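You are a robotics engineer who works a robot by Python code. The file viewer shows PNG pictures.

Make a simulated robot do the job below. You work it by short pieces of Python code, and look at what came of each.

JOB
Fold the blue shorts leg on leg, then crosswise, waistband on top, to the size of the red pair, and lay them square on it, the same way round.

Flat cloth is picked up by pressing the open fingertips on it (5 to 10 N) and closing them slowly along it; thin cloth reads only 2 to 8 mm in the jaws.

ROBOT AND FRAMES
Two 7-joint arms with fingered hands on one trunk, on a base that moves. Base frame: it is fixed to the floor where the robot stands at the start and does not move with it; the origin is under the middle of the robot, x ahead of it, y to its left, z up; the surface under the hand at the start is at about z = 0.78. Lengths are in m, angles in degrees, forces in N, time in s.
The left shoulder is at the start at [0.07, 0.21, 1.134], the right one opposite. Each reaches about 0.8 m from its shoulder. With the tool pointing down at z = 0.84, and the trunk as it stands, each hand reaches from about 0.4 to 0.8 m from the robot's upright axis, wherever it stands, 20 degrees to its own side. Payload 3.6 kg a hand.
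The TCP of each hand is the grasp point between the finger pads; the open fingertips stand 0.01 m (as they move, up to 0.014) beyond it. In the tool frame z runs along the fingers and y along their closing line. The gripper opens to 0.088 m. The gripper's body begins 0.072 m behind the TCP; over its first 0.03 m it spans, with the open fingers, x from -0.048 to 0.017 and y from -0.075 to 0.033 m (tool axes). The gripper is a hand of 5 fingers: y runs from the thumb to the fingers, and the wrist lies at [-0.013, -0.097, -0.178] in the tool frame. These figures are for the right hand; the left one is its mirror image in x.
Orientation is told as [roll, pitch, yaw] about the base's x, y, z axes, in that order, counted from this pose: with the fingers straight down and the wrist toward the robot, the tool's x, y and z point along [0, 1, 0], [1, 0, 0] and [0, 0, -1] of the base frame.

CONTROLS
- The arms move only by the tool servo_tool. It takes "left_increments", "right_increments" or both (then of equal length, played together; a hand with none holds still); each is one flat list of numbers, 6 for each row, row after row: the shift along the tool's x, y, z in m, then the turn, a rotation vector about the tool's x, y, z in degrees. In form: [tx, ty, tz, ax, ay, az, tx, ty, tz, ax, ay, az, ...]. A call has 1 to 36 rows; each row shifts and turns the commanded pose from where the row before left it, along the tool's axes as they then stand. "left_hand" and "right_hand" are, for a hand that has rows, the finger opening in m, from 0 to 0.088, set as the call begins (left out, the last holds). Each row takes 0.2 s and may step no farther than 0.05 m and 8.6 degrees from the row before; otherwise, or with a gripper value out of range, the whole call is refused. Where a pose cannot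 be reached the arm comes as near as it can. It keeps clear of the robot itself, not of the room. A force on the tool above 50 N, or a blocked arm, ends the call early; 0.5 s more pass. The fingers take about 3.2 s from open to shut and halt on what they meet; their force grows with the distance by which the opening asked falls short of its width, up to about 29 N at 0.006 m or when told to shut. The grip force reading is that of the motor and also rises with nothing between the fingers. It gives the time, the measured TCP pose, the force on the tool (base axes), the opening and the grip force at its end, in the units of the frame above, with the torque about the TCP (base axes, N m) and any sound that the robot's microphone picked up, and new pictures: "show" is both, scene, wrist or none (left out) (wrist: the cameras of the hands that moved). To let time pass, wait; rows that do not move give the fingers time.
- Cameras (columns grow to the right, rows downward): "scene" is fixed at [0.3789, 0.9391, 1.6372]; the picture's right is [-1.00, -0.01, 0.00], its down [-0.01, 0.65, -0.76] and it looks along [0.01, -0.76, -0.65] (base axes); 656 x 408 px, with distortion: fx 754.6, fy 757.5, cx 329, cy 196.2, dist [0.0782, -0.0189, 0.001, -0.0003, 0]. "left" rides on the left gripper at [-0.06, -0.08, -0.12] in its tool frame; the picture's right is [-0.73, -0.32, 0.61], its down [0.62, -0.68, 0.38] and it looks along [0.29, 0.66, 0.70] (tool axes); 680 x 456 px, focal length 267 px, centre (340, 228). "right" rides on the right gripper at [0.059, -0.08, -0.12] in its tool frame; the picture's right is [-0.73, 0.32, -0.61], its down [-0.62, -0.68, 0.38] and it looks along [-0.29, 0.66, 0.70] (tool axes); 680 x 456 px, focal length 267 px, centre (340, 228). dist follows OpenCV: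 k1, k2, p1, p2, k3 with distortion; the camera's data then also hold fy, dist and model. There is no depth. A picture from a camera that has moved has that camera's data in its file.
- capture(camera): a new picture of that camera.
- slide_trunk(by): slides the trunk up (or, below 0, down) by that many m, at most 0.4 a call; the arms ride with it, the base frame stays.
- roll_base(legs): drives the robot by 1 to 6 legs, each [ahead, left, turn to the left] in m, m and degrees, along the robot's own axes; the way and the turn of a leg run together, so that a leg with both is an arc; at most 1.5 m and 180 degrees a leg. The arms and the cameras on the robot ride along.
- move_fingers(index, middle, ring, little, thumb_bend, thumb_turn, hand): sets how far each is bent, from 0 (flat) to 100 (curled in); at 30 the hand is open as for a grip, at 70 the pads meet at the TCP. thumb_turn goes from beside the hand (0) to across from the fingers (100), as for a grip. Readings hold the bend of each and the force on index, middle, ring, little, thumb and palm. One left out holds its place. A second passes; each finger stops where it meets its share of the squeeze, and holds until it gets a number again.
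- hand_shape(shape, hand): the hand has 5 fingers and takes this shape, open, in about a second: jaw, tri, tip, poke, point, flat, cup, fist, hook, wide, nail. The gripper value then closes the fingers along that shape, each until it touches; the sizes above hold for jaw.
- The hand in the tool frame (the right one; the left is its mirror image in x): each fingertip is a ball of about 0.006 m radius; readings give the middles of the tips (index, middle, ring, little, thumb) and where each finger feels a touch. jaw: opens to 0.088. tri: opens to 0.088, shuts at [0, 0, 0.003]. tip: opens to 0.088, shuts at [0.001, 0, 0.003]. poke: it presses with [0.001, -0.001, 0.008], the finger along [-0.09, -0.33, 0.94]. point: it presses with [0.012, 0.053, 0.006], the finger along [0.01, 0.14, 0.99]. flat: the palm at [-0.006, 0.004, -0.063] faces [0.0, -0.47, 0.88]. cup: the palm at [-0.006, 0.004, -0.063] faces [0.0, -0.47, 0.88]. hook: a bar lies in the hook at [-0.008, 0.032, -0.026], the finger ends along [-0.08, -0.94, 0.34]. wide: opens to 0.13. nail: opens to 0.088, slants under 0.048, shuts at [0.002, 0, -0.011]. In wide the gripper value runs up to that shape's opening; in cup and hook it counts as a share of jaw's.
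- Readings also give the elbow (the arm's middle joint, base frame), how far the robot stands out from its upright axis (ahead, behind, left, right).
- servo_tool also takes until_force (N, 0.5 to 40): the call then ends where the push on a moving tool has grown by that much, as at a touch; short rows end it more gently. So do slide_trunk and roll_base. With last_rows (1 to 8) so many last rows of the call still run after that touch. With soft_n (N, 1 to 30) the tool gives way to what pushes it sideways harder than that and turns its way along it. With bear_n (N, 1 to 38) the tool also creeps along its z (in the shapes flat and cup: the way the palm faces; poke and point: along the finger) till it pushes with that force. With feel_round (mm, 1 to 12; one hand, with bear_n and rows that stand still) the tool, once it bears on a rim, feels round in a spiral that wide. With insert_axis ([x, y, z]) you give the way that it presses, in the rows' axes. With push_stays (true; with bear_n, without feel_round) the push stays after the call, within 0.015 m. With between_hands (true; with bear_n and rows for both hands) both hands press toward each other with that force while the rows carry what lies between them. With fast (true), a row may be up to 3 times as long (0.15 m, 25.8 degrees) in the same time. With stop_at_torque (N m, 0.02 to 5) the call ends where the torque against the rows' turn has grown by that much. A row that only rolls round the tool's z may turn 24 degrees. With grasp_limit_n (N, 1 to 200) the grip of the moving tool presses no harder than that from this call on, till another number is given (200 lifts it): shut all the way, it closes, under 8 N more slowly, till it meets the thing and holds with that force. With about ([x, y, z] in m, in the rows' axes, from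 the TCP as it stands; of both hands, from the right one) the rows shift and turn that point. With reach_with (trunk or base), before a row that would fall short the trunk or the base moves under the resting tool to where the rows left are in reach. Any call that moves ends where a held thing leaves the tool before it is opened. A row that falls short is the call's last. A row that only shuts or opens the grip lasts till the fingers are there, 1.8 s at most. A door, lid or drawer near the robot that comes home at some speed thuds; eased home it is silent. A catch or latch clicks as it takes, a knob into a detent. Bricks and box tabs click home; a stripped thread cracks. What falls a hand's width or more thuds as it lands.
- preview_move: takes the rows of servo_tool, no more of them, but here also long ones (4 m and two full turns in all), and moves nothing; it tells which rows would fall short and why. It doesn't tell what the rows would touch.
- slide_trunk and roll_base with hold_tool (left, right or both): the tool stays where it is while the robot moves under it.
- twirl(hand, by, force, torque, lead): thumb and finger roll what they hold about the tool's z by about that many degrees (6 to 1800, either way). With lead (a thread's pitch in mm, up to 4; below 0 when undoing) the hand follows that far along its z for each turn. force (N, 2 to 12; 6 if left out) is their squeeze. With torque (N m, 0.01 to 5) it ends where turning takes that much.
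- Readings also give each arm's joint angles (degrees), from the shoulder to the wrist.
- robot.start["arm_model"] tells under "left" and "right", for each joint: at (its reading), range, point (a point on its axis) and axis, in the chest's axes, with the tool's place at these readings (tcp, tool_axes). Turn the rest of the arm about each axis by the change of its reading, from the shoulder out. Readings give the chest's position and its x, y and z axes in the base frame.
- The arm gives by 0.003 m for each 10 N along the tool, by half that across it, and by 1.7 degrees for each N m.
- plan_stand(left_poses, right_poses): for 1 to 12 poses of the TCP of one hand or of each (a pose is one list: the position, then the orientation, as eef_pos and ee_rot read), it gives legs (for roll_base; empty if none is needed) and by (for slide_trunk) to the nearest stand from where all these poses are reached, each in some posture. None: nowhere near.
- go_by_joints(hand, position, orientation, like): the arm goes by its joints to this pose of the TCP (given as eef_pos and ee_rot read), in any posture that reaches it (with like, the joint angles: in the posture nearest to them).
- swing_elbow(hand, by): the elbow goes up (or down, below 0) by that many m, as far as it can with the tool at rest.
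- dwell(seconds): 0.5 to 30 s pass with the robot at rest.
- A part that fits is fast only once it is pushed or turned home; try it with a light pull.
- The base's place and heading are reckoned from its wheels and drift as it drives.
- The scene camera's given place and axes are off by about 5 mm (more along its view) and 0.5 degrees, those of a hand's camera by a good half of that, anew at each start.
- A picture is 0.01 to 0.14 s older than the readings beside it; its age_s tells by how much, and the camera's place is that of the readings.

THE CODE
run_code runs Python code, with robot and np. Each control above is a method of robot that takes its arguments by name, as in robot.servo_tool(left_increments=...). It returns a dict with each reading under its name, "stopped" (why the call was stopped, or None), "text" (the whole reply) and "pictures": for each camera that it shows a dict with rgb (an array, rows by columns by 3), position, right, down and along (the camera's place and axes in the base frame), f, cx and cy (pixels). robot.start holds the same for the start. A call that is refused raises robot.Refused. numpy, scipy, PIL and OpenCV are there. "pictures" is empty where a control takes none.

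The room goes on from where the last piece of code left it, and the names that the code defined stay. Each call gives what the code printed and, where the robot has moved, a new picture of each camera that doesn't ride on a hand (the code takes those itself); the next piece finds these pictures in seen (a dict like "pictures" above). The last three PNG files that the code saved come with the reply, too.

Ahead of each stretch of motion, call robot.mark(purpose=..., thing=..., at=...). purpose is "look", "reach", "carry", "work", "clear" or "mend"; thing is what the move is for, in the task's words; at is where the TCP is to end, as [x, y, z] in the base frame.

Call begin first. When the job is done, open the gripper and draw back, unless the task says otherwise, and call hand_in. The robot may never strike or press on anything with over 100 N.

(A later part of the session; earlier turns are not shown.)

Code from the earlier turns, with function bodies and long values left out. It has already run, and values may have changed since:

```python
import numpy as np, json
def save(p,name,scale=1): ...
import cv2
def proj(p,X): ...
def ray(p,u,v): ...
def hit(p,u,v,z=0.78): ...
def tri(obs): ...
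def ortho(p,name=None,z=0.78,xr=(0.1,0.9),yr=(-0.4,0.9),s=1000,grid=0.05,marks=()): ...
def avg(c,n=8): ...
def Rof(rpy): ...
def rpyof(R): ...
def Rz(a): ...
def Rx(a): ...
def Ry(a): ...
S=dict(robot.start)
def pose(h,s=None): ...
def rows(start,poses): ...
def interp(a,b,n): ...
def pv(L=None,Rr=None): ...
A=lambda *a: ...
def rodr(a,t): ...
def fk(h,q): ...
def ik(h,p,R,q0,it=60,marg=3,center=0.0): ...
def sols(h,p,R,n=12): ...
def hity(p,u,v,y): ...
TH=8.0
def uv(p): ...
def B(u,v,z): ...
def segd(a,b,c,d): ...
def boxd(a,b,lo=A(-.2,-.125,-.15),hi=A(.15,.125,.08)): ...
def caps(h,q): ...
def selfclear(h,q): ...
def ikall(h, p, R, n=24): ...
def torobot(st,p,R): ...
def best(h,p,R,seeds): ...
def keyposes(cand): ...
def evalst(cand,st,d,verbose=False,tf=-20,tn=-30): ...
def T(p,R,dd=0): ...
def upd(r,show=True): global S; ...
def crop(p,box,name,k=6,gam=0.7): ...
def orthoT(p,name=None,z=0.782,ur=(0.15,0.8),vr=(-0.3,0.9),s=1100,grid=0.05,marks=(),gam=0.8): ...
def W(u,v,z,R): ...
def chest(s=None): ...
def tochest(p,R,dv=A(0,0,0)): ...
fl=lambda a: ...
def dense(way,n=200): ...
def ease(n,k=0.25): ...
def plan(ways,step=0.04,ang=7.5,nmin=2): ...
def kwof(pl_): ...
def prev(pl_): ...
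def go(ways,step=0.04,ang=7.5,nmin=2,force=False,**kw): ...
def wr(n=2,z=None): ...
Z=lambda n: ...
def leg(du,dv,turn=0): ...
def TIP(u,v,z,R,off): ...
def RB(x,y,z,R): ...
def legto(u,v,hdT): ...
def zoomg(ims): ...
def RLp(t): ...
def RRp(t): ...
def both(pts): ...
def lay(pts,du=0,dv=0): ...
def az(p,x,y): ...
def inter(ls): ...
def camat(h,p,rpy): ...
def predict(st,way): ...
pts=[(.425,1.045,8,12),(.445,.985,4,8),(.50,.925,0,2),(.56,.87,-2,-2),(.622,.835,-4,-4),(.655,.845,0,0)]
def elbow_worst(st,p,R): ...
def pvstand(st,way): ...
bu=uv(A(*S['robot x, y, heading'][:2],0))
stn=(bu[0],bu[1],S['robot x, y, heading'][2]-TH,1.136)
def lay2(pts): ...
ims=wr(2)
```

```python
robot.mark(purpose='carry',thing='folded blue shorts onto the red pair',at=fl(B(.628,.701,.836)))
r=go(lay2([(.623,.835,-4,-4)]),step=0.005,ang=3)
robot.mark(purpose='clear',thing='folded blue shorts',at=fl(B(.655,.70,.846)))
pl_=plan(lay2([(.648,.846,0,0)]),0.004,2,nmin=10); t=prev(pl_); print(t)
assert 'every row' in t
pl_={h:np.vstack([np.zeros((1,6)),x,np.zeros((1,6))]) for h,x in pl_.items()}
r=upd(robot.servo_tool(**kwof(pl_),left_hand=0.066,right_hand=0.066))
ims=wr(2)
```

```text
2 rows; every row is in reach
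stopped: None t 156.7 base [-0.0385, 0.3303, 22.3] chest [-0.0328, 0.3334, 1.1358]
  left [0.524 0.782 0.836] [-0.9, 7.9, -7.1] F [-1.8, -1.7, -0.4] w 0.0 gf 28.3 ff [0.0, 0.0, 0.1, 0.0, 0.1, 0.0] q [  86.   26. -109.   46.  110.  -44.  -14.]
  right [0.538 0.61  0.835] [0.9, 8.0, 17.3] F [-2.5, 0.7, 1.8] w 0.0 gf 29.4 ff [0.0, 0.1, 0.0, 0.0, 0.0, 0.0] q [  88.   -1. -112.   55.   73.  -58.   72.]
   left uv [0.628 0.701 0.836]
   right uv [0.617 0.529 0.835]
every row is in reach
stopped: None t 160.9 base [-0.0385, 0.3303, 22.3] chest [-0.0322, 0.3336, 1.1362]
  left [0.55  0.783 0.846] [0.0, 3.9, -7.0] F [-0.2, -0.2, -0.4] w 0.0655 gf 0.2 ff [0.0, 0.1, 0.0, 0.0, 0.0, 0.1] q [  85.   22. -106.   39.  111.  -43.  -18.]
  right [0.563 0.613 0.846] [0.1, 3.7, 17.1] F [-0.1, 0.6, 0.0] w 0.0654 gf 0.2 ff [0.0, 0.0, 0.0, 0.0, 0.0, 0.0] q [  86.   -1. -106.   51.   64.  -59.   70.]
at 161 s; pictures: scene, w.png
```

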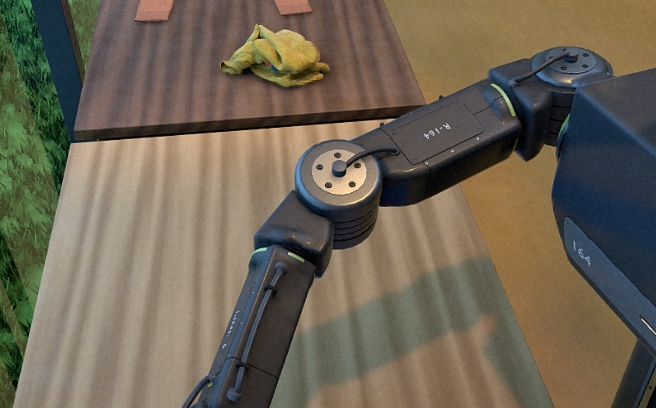

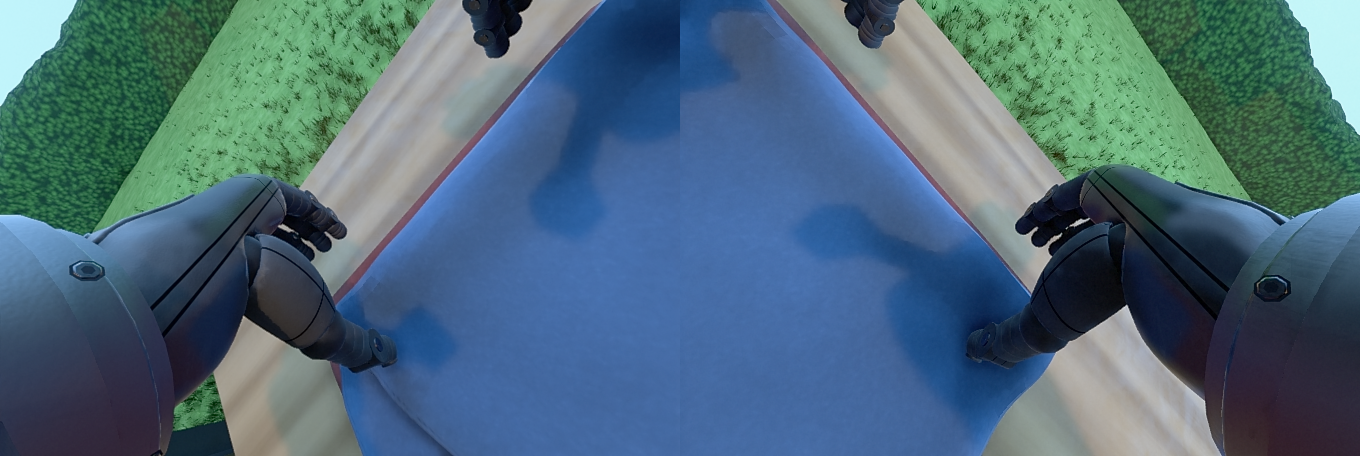

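```python
robot.mark(purpose='clear',thing='folded blue shorts',at=fl(B(.52,.70,1.0)))
way={'left':[W(.645,.70,.885,Rz(-3)@RLp(1)),W(.52,.695,1.0,Rz(-3)@RLp(0))],'right':[W(.635,.529,.885,Rz(-3)@RRp(1)),W(.51,.52,1.0,Rz(-3)@RRp(2))]}
print([elbow_worst(stn,p,R) for p,R in way['left']])
r=go(way,step=0.03)
ims=wr(5)
orthoT(ims[0],'o.png',z=0.825,ur=(0.3,0.75),vr=(0.4,0.9),s=2000)
orthoT(ims[1],'o2.png',z=0.825,ur=(0.3,0.75),vr=(0.4,0.9),s=2000)
```

```text
[(np.float64(0.728), np.float64(0.574)), (np.float64(0.823), np.float64(0.456))]
9 rows; every row is in reach
stopped: None t 163.3 base [-0.0385, 0.3303, 22.3] chest [-0.0327, 0.3336, 1.1368]
  left [0.418 0.759 1.   ] [-0.1, 4.2, -6.8] F [-0.5, 0.2, -0.6] w 0.0654 gf 0.1 ff [0.1, 0.1, 0.1, 0.1, 0.1, 0.0] q [ 116.   51. -118.   94.   99.  -50.   12.]
  right [0.433 0.586 1.   ] [-0.5, 1.9, 16.9] F [-0.3, 0.7, -0.1] w 0.0654 gf 0.0 ff [0.0, 0.0, 0.0, 0.0, 0.0, 0.1] q [ 116.    6. -112.   93.   79.  -71.   96.]
   left uv [0.52  0.694 1.   ]
   right uv [0.51  0.52  0.999]
at 163 s; pictures: scene, w.png, o.png, o2.png
```

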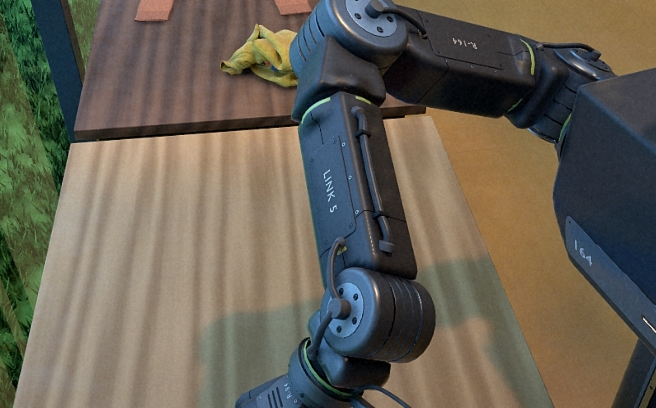

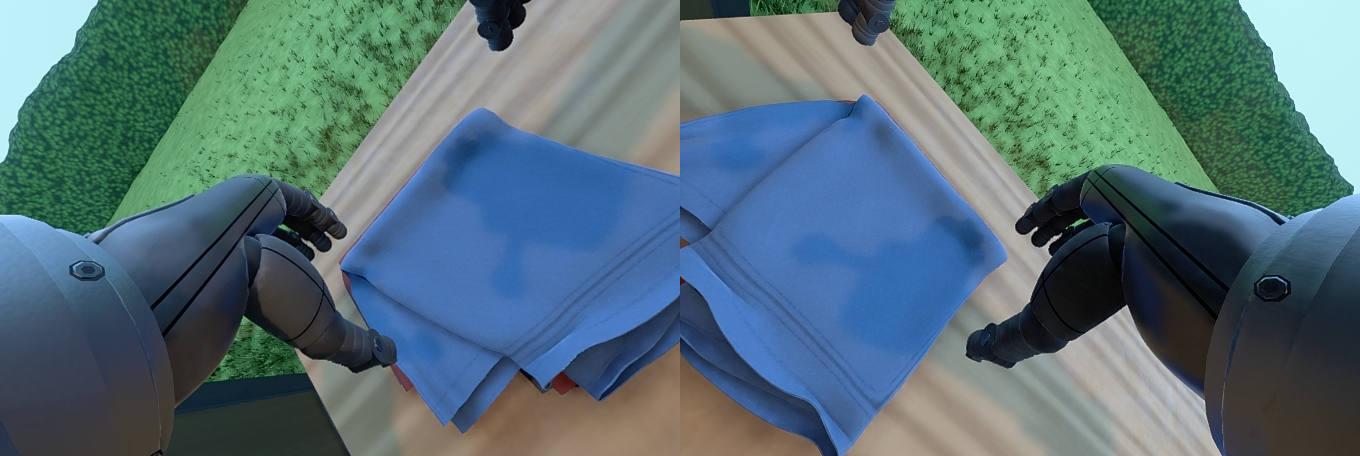

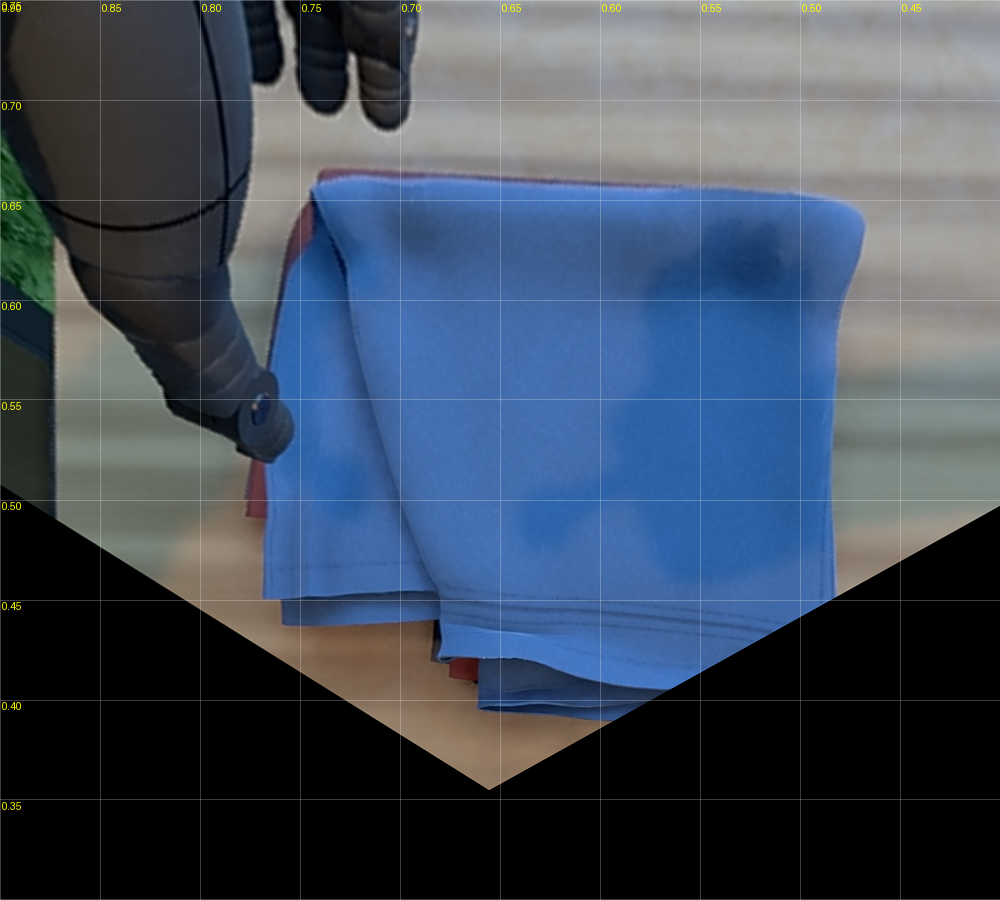

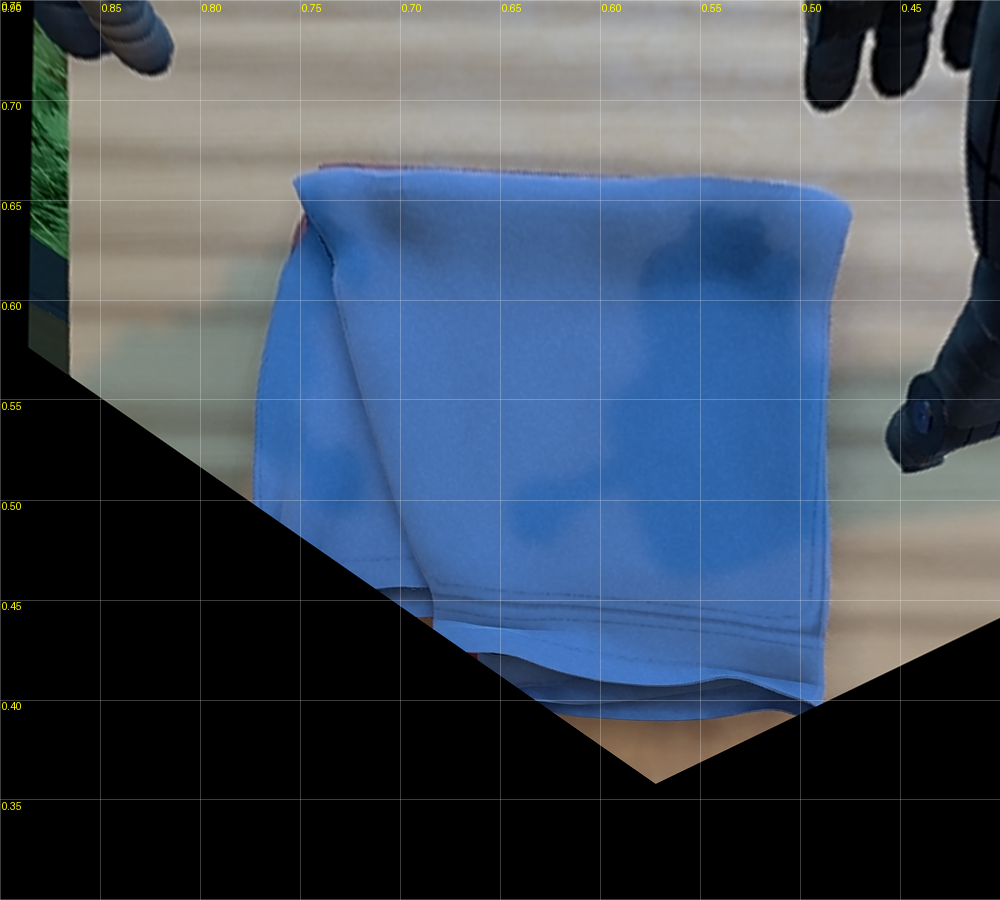

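```python
crop(ims[0],(325,90,680,445),'z.png',k=3,gam=0.6)
crop(ims[1],(0,80,340,456),'z2.png',k=3,gam=0.6)
# height map by plane sweep between the two hand cameras
def oraw(p,z,ur=(0.35,0.7),vr=(0.45,0.8),s=1000):
    U,V=np.meshgrid(np.arange(ur[1],ur[0],-1/s),np.arange(vr[1],vr[0],-1/s),indexing='ij')
    X=np.stack([U,V,np.full_like(U,z)],-1)@Rz(TH).T
    w=np.nan_to_num(proj(p,X),nan=-10).astype(np.float32)
    return cv2.remap(p['f32'].astype(np.float32),w[...,0],w[...,1],cv2.INTER_CUBIC)
for nm,a,b in [('foldL',(340,266),(184,95)),('foldR',(484,107),(326,258)),('topSeamL',(505,354),(33,229))]:
    X,e=tri([(ims[0],*a),(ims[1],*b)]); print(nm,uv(X),e)
print(uv(ims[0]['position']),uv(ims[1]['position']))
```

```text
foldL [0.636 0.733 0.855] [array([ 0., -0.]), array([-0.,  0.])]
foldR [0.614 0.489 0.863] [array([-1.5, -1.6]), array([-1.7,  1.1])]
topSeamL [0.454 0.679 0.843] [array([-1.1, -1.3]), array([-2. ,  0.8])]
[0.436 0.653 1.125] [0.426 0.569 1.122]
at 163 s; pictures: z.png, z2.png
```

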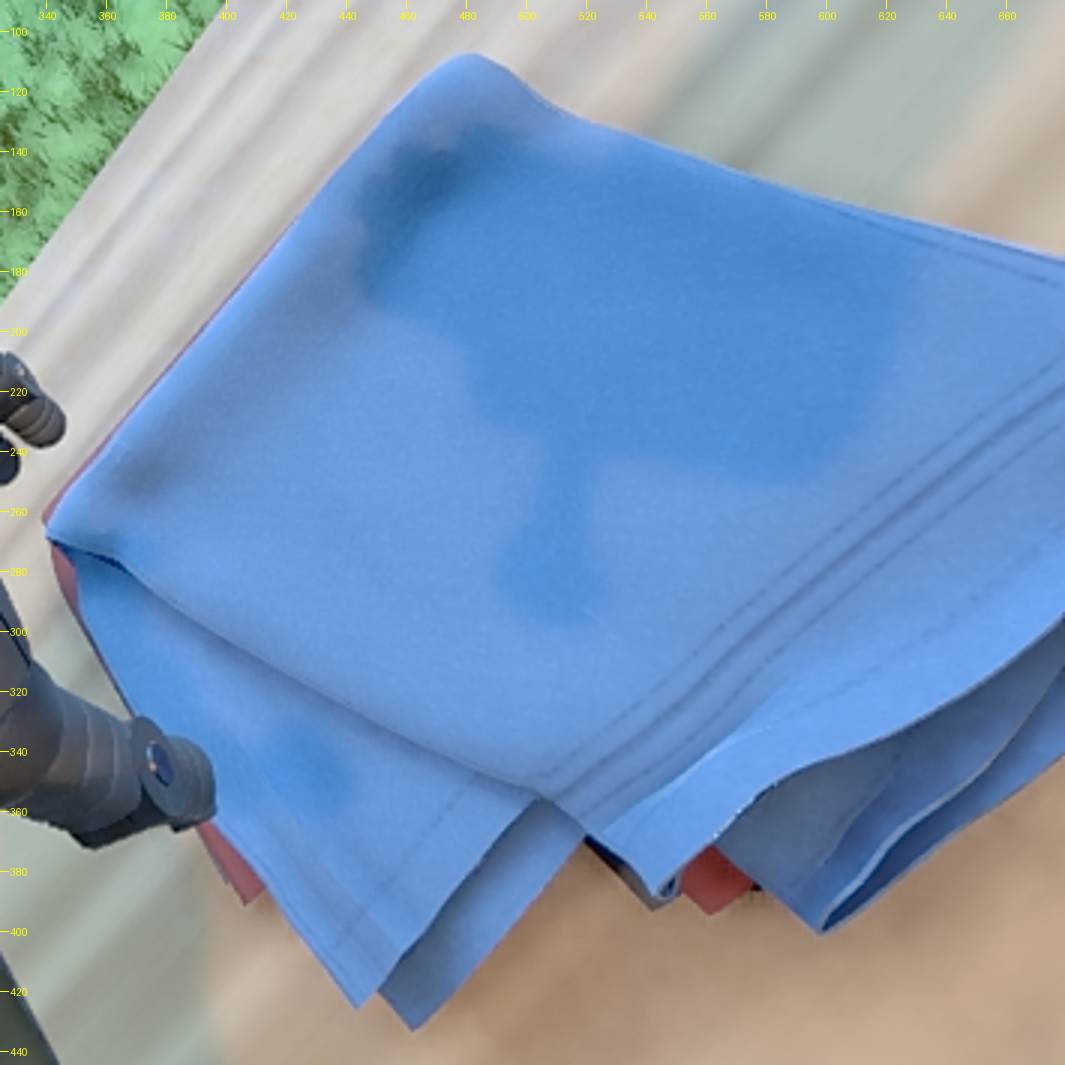

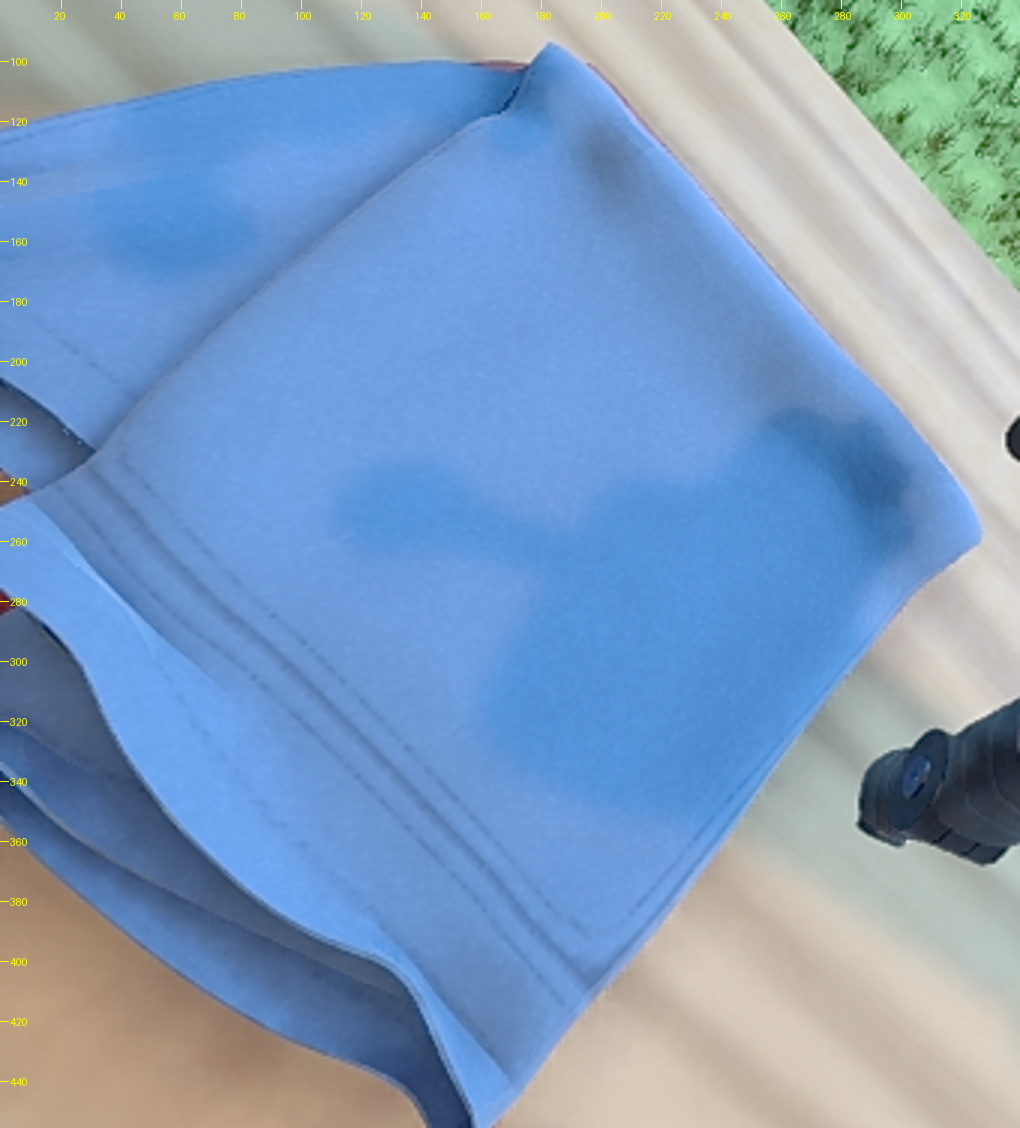

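```python
oFL=(.009,.05,.003); oFR=(-.009,.05,.003)
QL=Rz(-3)@RLp(-3); QR=Rz(-3)@RRp(-3)
robot.mark(purpose='mend',thing='standing cross fold of the blue shorts',at=fl(TIP(.648,.69,.83,QL,oFL)[0]))
way={'left':[TIP(.612,.69,.92,QL,oFL),TIP(.621,.69,.872,QL,oFL)],'right':[TIP(.60,.535,.92,QR,oFR),TIP(.608,.535,.874,QR,oFR)]}
r=go(way,step=0.03,left_hand=0.088,right_hand=0.088)
r=go({'left':[TIP(.639,.69,.845,QL,oFL),TIP(.646,.69,.822,QL,oFL)],'right':[TIP(.627,.535,.846,QR,oFR),TIP(.634,.535,.822,QR,oFR)]},step=0.007,until_force=4)
ims=wr(2)
```

```text
6 rows; every row is in reach
stopped: None t 165.8 base [-0.0385, 0.3303, 22.3] chest [-0.0327, 0.3336, 1.1361]
  left [0.47  0.768 0.881] [-0.2, 6.8, -7.0] F [0.6, 0.1, -0.1] w 0.0863 gf 0.1 ff [0.0, 0.1, 0.0, 0.0, 0.0, 0.1] q [ 100.   39. -119.   76.  101.  -40.    5.]
  right [0.477 0.608 0.884] [0.7, 7.0, 17.0] F [0.0, 0.7, 0.3] w 0.0811 gf 0.1 ff [0.0, 0.0, 0.1, 0.0, 0.1, 0.0] q [ 101.    1. -118.   76.   75.  -61.   89.]
   left uv [0.572 0.695 0.881]
   right uv [0.557 0.536 0.884]
11 rows; every row is in reach
stopped: stopped in row 11 (right hand): the force on the tool changed by as much as was asked; the commanded pose now lies on the row's line, as far along as the tool got t 169.6 base [-0.0385, 0.3303, 22.3] chest [-0.0335, 0.3332, 1.1338]
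  left [0.492 0.77  0.838] [-0.7, 6.8, -7.1] F [-1.1, -0.4, 1.9] w 0.0866 gf 0.0 ff [0.0, 0.0, 0.0, 0.0, 0.1, 0.0] q [  92.   34. -115.   65.  104.  -38.   -2.]
  right [0.503 0.613 0.838] [0.6, 6.7, 17.1] F [-2.0, 0.5, 3.2] w 0.0808 gf 0.0 ff [0.0, 0.1, 0.0, 0.1, 0.0, 0.0] q [  93.   -1. -117.   66.   72.  -58.   84.]
   left uv [0.595 0.694 0.838]
   right uv [0.583 0.537 0.838]
at 171 s; pictures: scene, w.png
```

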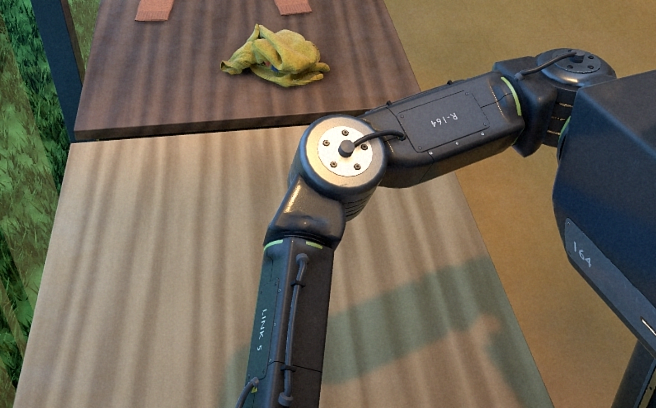

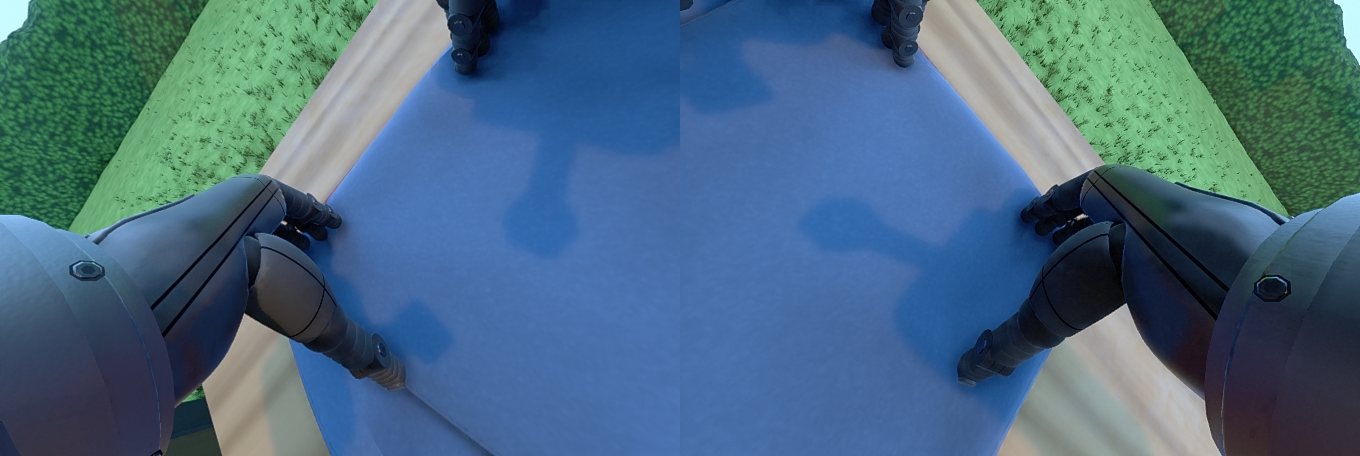

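```python
robot.mark(purpose='work',thing='cross fold of the blue shorts',at=fl(S['left_eef_pos']))
r=upd(robot.servo_tool(left_increments=Z(6),right_increments=Z(6),bear_n=5))
robot.mark(purpose='clear',thing='folded blue shorts',at=fl(B(.49,.69,1.02)))
way={'left':[W(.59,.694,.89,Rz(-3)@RLp(-2)),W(.49,.688,1.02,Rz(-3)@RLp(0))],'right':[W(.578,.535,.89,Rz(-3)@RRp(-2)),W(.48,.51,1.02,Rz(-3)@RRp(4))]}
print([elbow_worst(stn,p,R) for p,R in way['left']])
r=go(way,step=0.03)
ims=wr(5)
orthoT(ims[0],'o.png',z=0.825,ur=(0.3,0.75),vr=(0.4,0.9),s=2000)
orthoT(ims[1],'o2.png',z=0.825,ur=(0.3,0.75),vr=(0.4,0.9),s=2000)
```

```text
stopped: None t 173.3 base [-0.0385, 0.3303, 22.3] chest [-0.0344, 0.3326, 1.1339]
  left [0.492 0.769 0.836] [-0.6, 6.6, -7.1] F [-1.7, -1.1, 4.6] w 0.0864 gf 0.1 ff [0.0, 0.0, 0.1, 0.1, 0.0, 0.0] q [  91.   34. -115.   64.  104.  -38.   -2.]
  right [0.503 0.612 0.838] [0.6, 6.6, 17.0] F [-2.6, 0.2, 5.0] w 0.0811 gf 0.1 ff [0.0, 0.1, 0.0, 0.0, 0.0, 0.1] q [  93.   -1. -117.   65.   71.  -58.   84.]
[(np.float64(0.777), np.float64(0.528)), (np.float64(0.833), np.float64(0.429))]
10 rows; every row is in reach
stopped: None t 176.6 base [-0.0385, 0.3303, 22.3] chest [-0.0331, 0.3335, 1.1345]
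  left [0.392 0.75  1.018] [0.0, 4.2, -6.9] F [0.3, -0.2, -0.4] w 0.0874 gf 0.0 ff [0.0, 0.0, 0.0, 0.0, 0.0, 0.0] q [ 119.   55. -116.  101.   97.  -54.   15.]
  right [0.406 0.571 1.019] [-0.6, 0.5, 17.0] F [-0.4, 0.6, 0.0] w 0.0825 gf 0.1 ff [0.0, 0.0, 0.0, 0.0, 0.0, 0.0] q [ 124.    6. -114.  101.   83.  -70.  101.]
   left uv [0.492 0.688 1.018]
   right uv [0.481 0.509 1.019]
at 177 s; pictures: scene, w.png, o.png, o2.png
```

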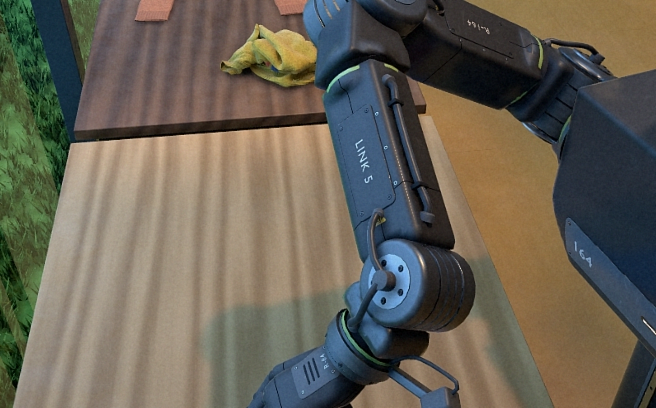

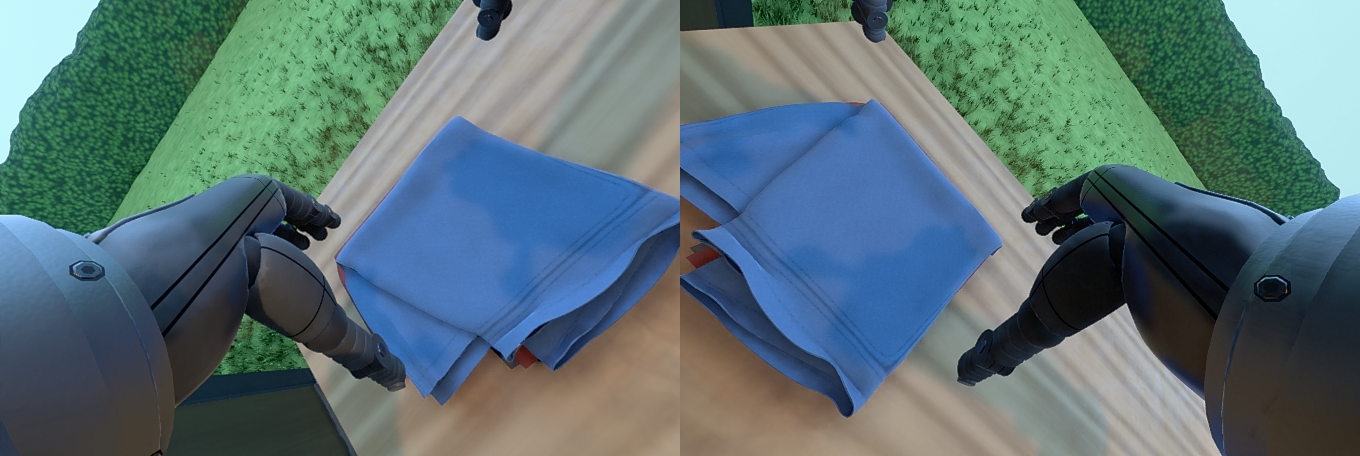

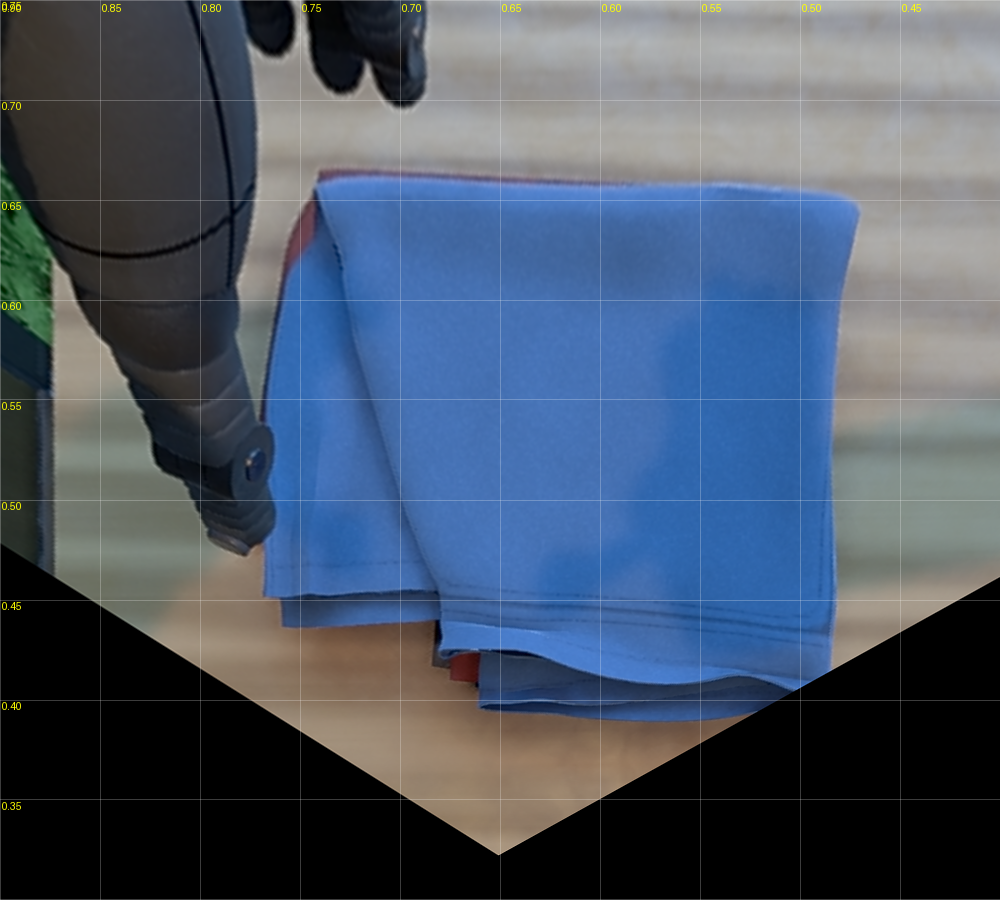

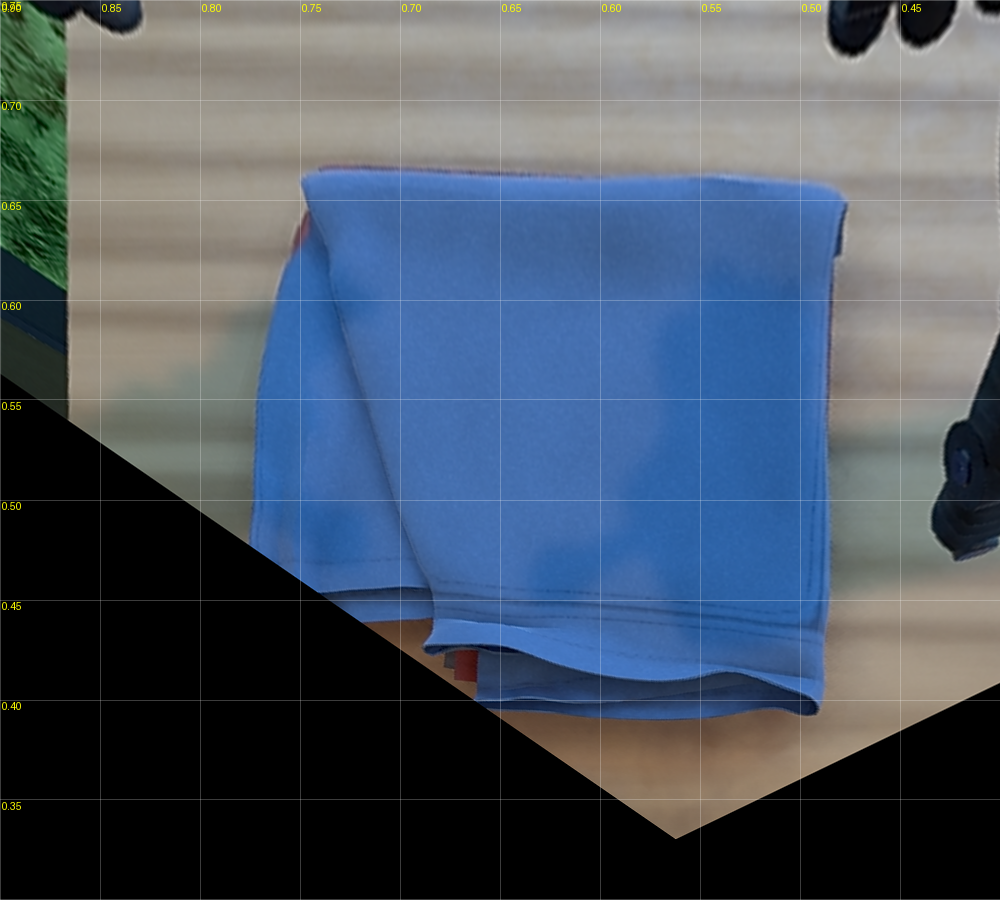

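```python
crop(ims[0],(325,100,680,420),'z.png',k=3,gam=0.6)
crop(ims[1],(0,90,340,430),'z2.png',k=3,gam=0.6)
for nm,a,b in [('foldL',(339,261),(193,99)),('foldR',(459,116),(321,244)),('waistTopL',(510,360),(13,232)),('waistInL',(556,370),(0,277)),('redNL',(526,367),(7,258)),('seam',(625,181),(190,345))]:
    X,e=tri([(ims[0],*a),(ims[1],*b)]); print(nm,uv(X),e)
```

```text
foldL [0.632 0.73  0.855] [array([-1.3, -1.6]), array([-2.2,  0.9])]
foldR [0.623 0.487 0.855] [array([-0.8, -0.9]), array([-1. ,  0.6])]
waistTopL [0.422 0.676 0.855] [array([-0.8, -0.9]), array([-1.5,  0.5])]
waistInL [0.397 0.658 0.837] [array([-1.9, -2.1]), array([-3.6,  1.3])]
redNL [0.411 0.674 0.818] [array([-0.1, -0.1]), array([-0.2,  0.1])]
seam [0.435 0.53  0.912] [array([8.2, 3.8]), array([ 5.8, -5.4])]
at 177 s; pictures: z.png, z2.png
```

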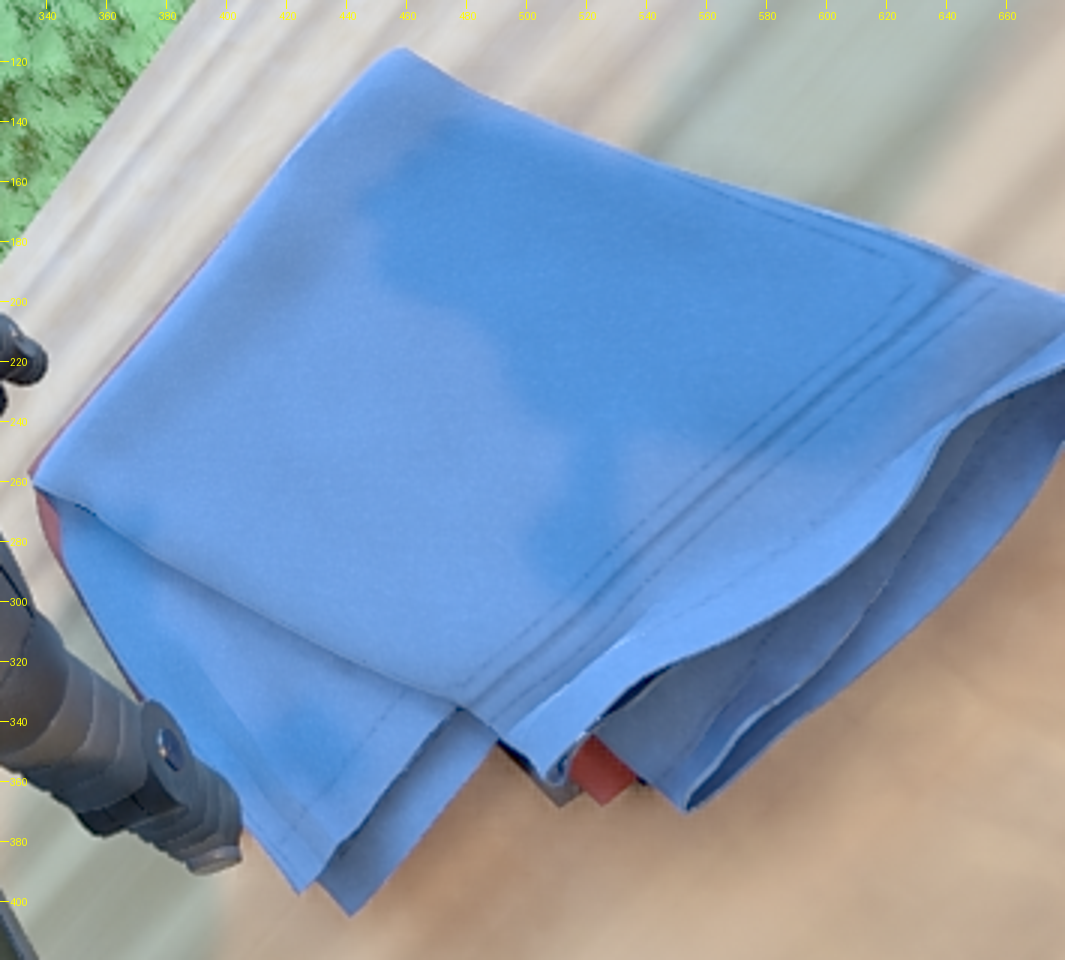

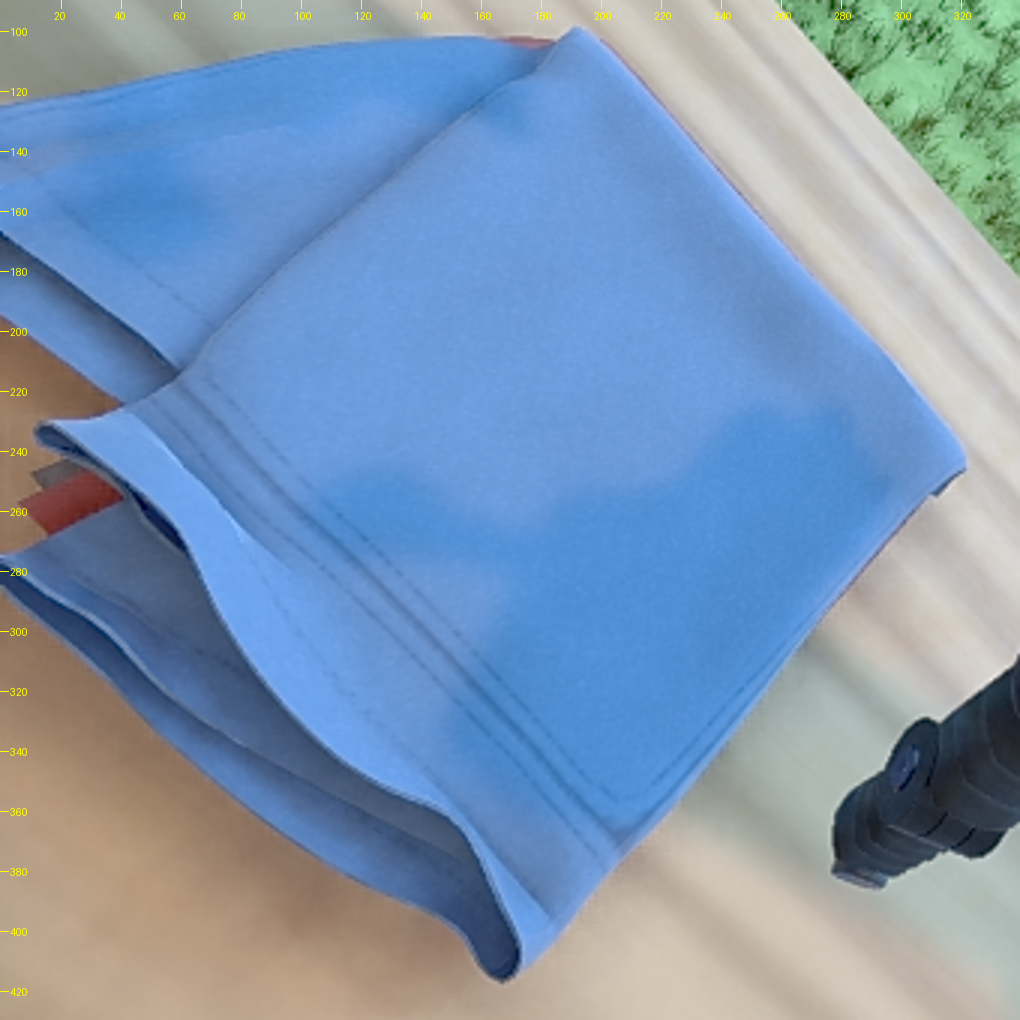

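Request:
hand_in()

```text
Handed in.
```

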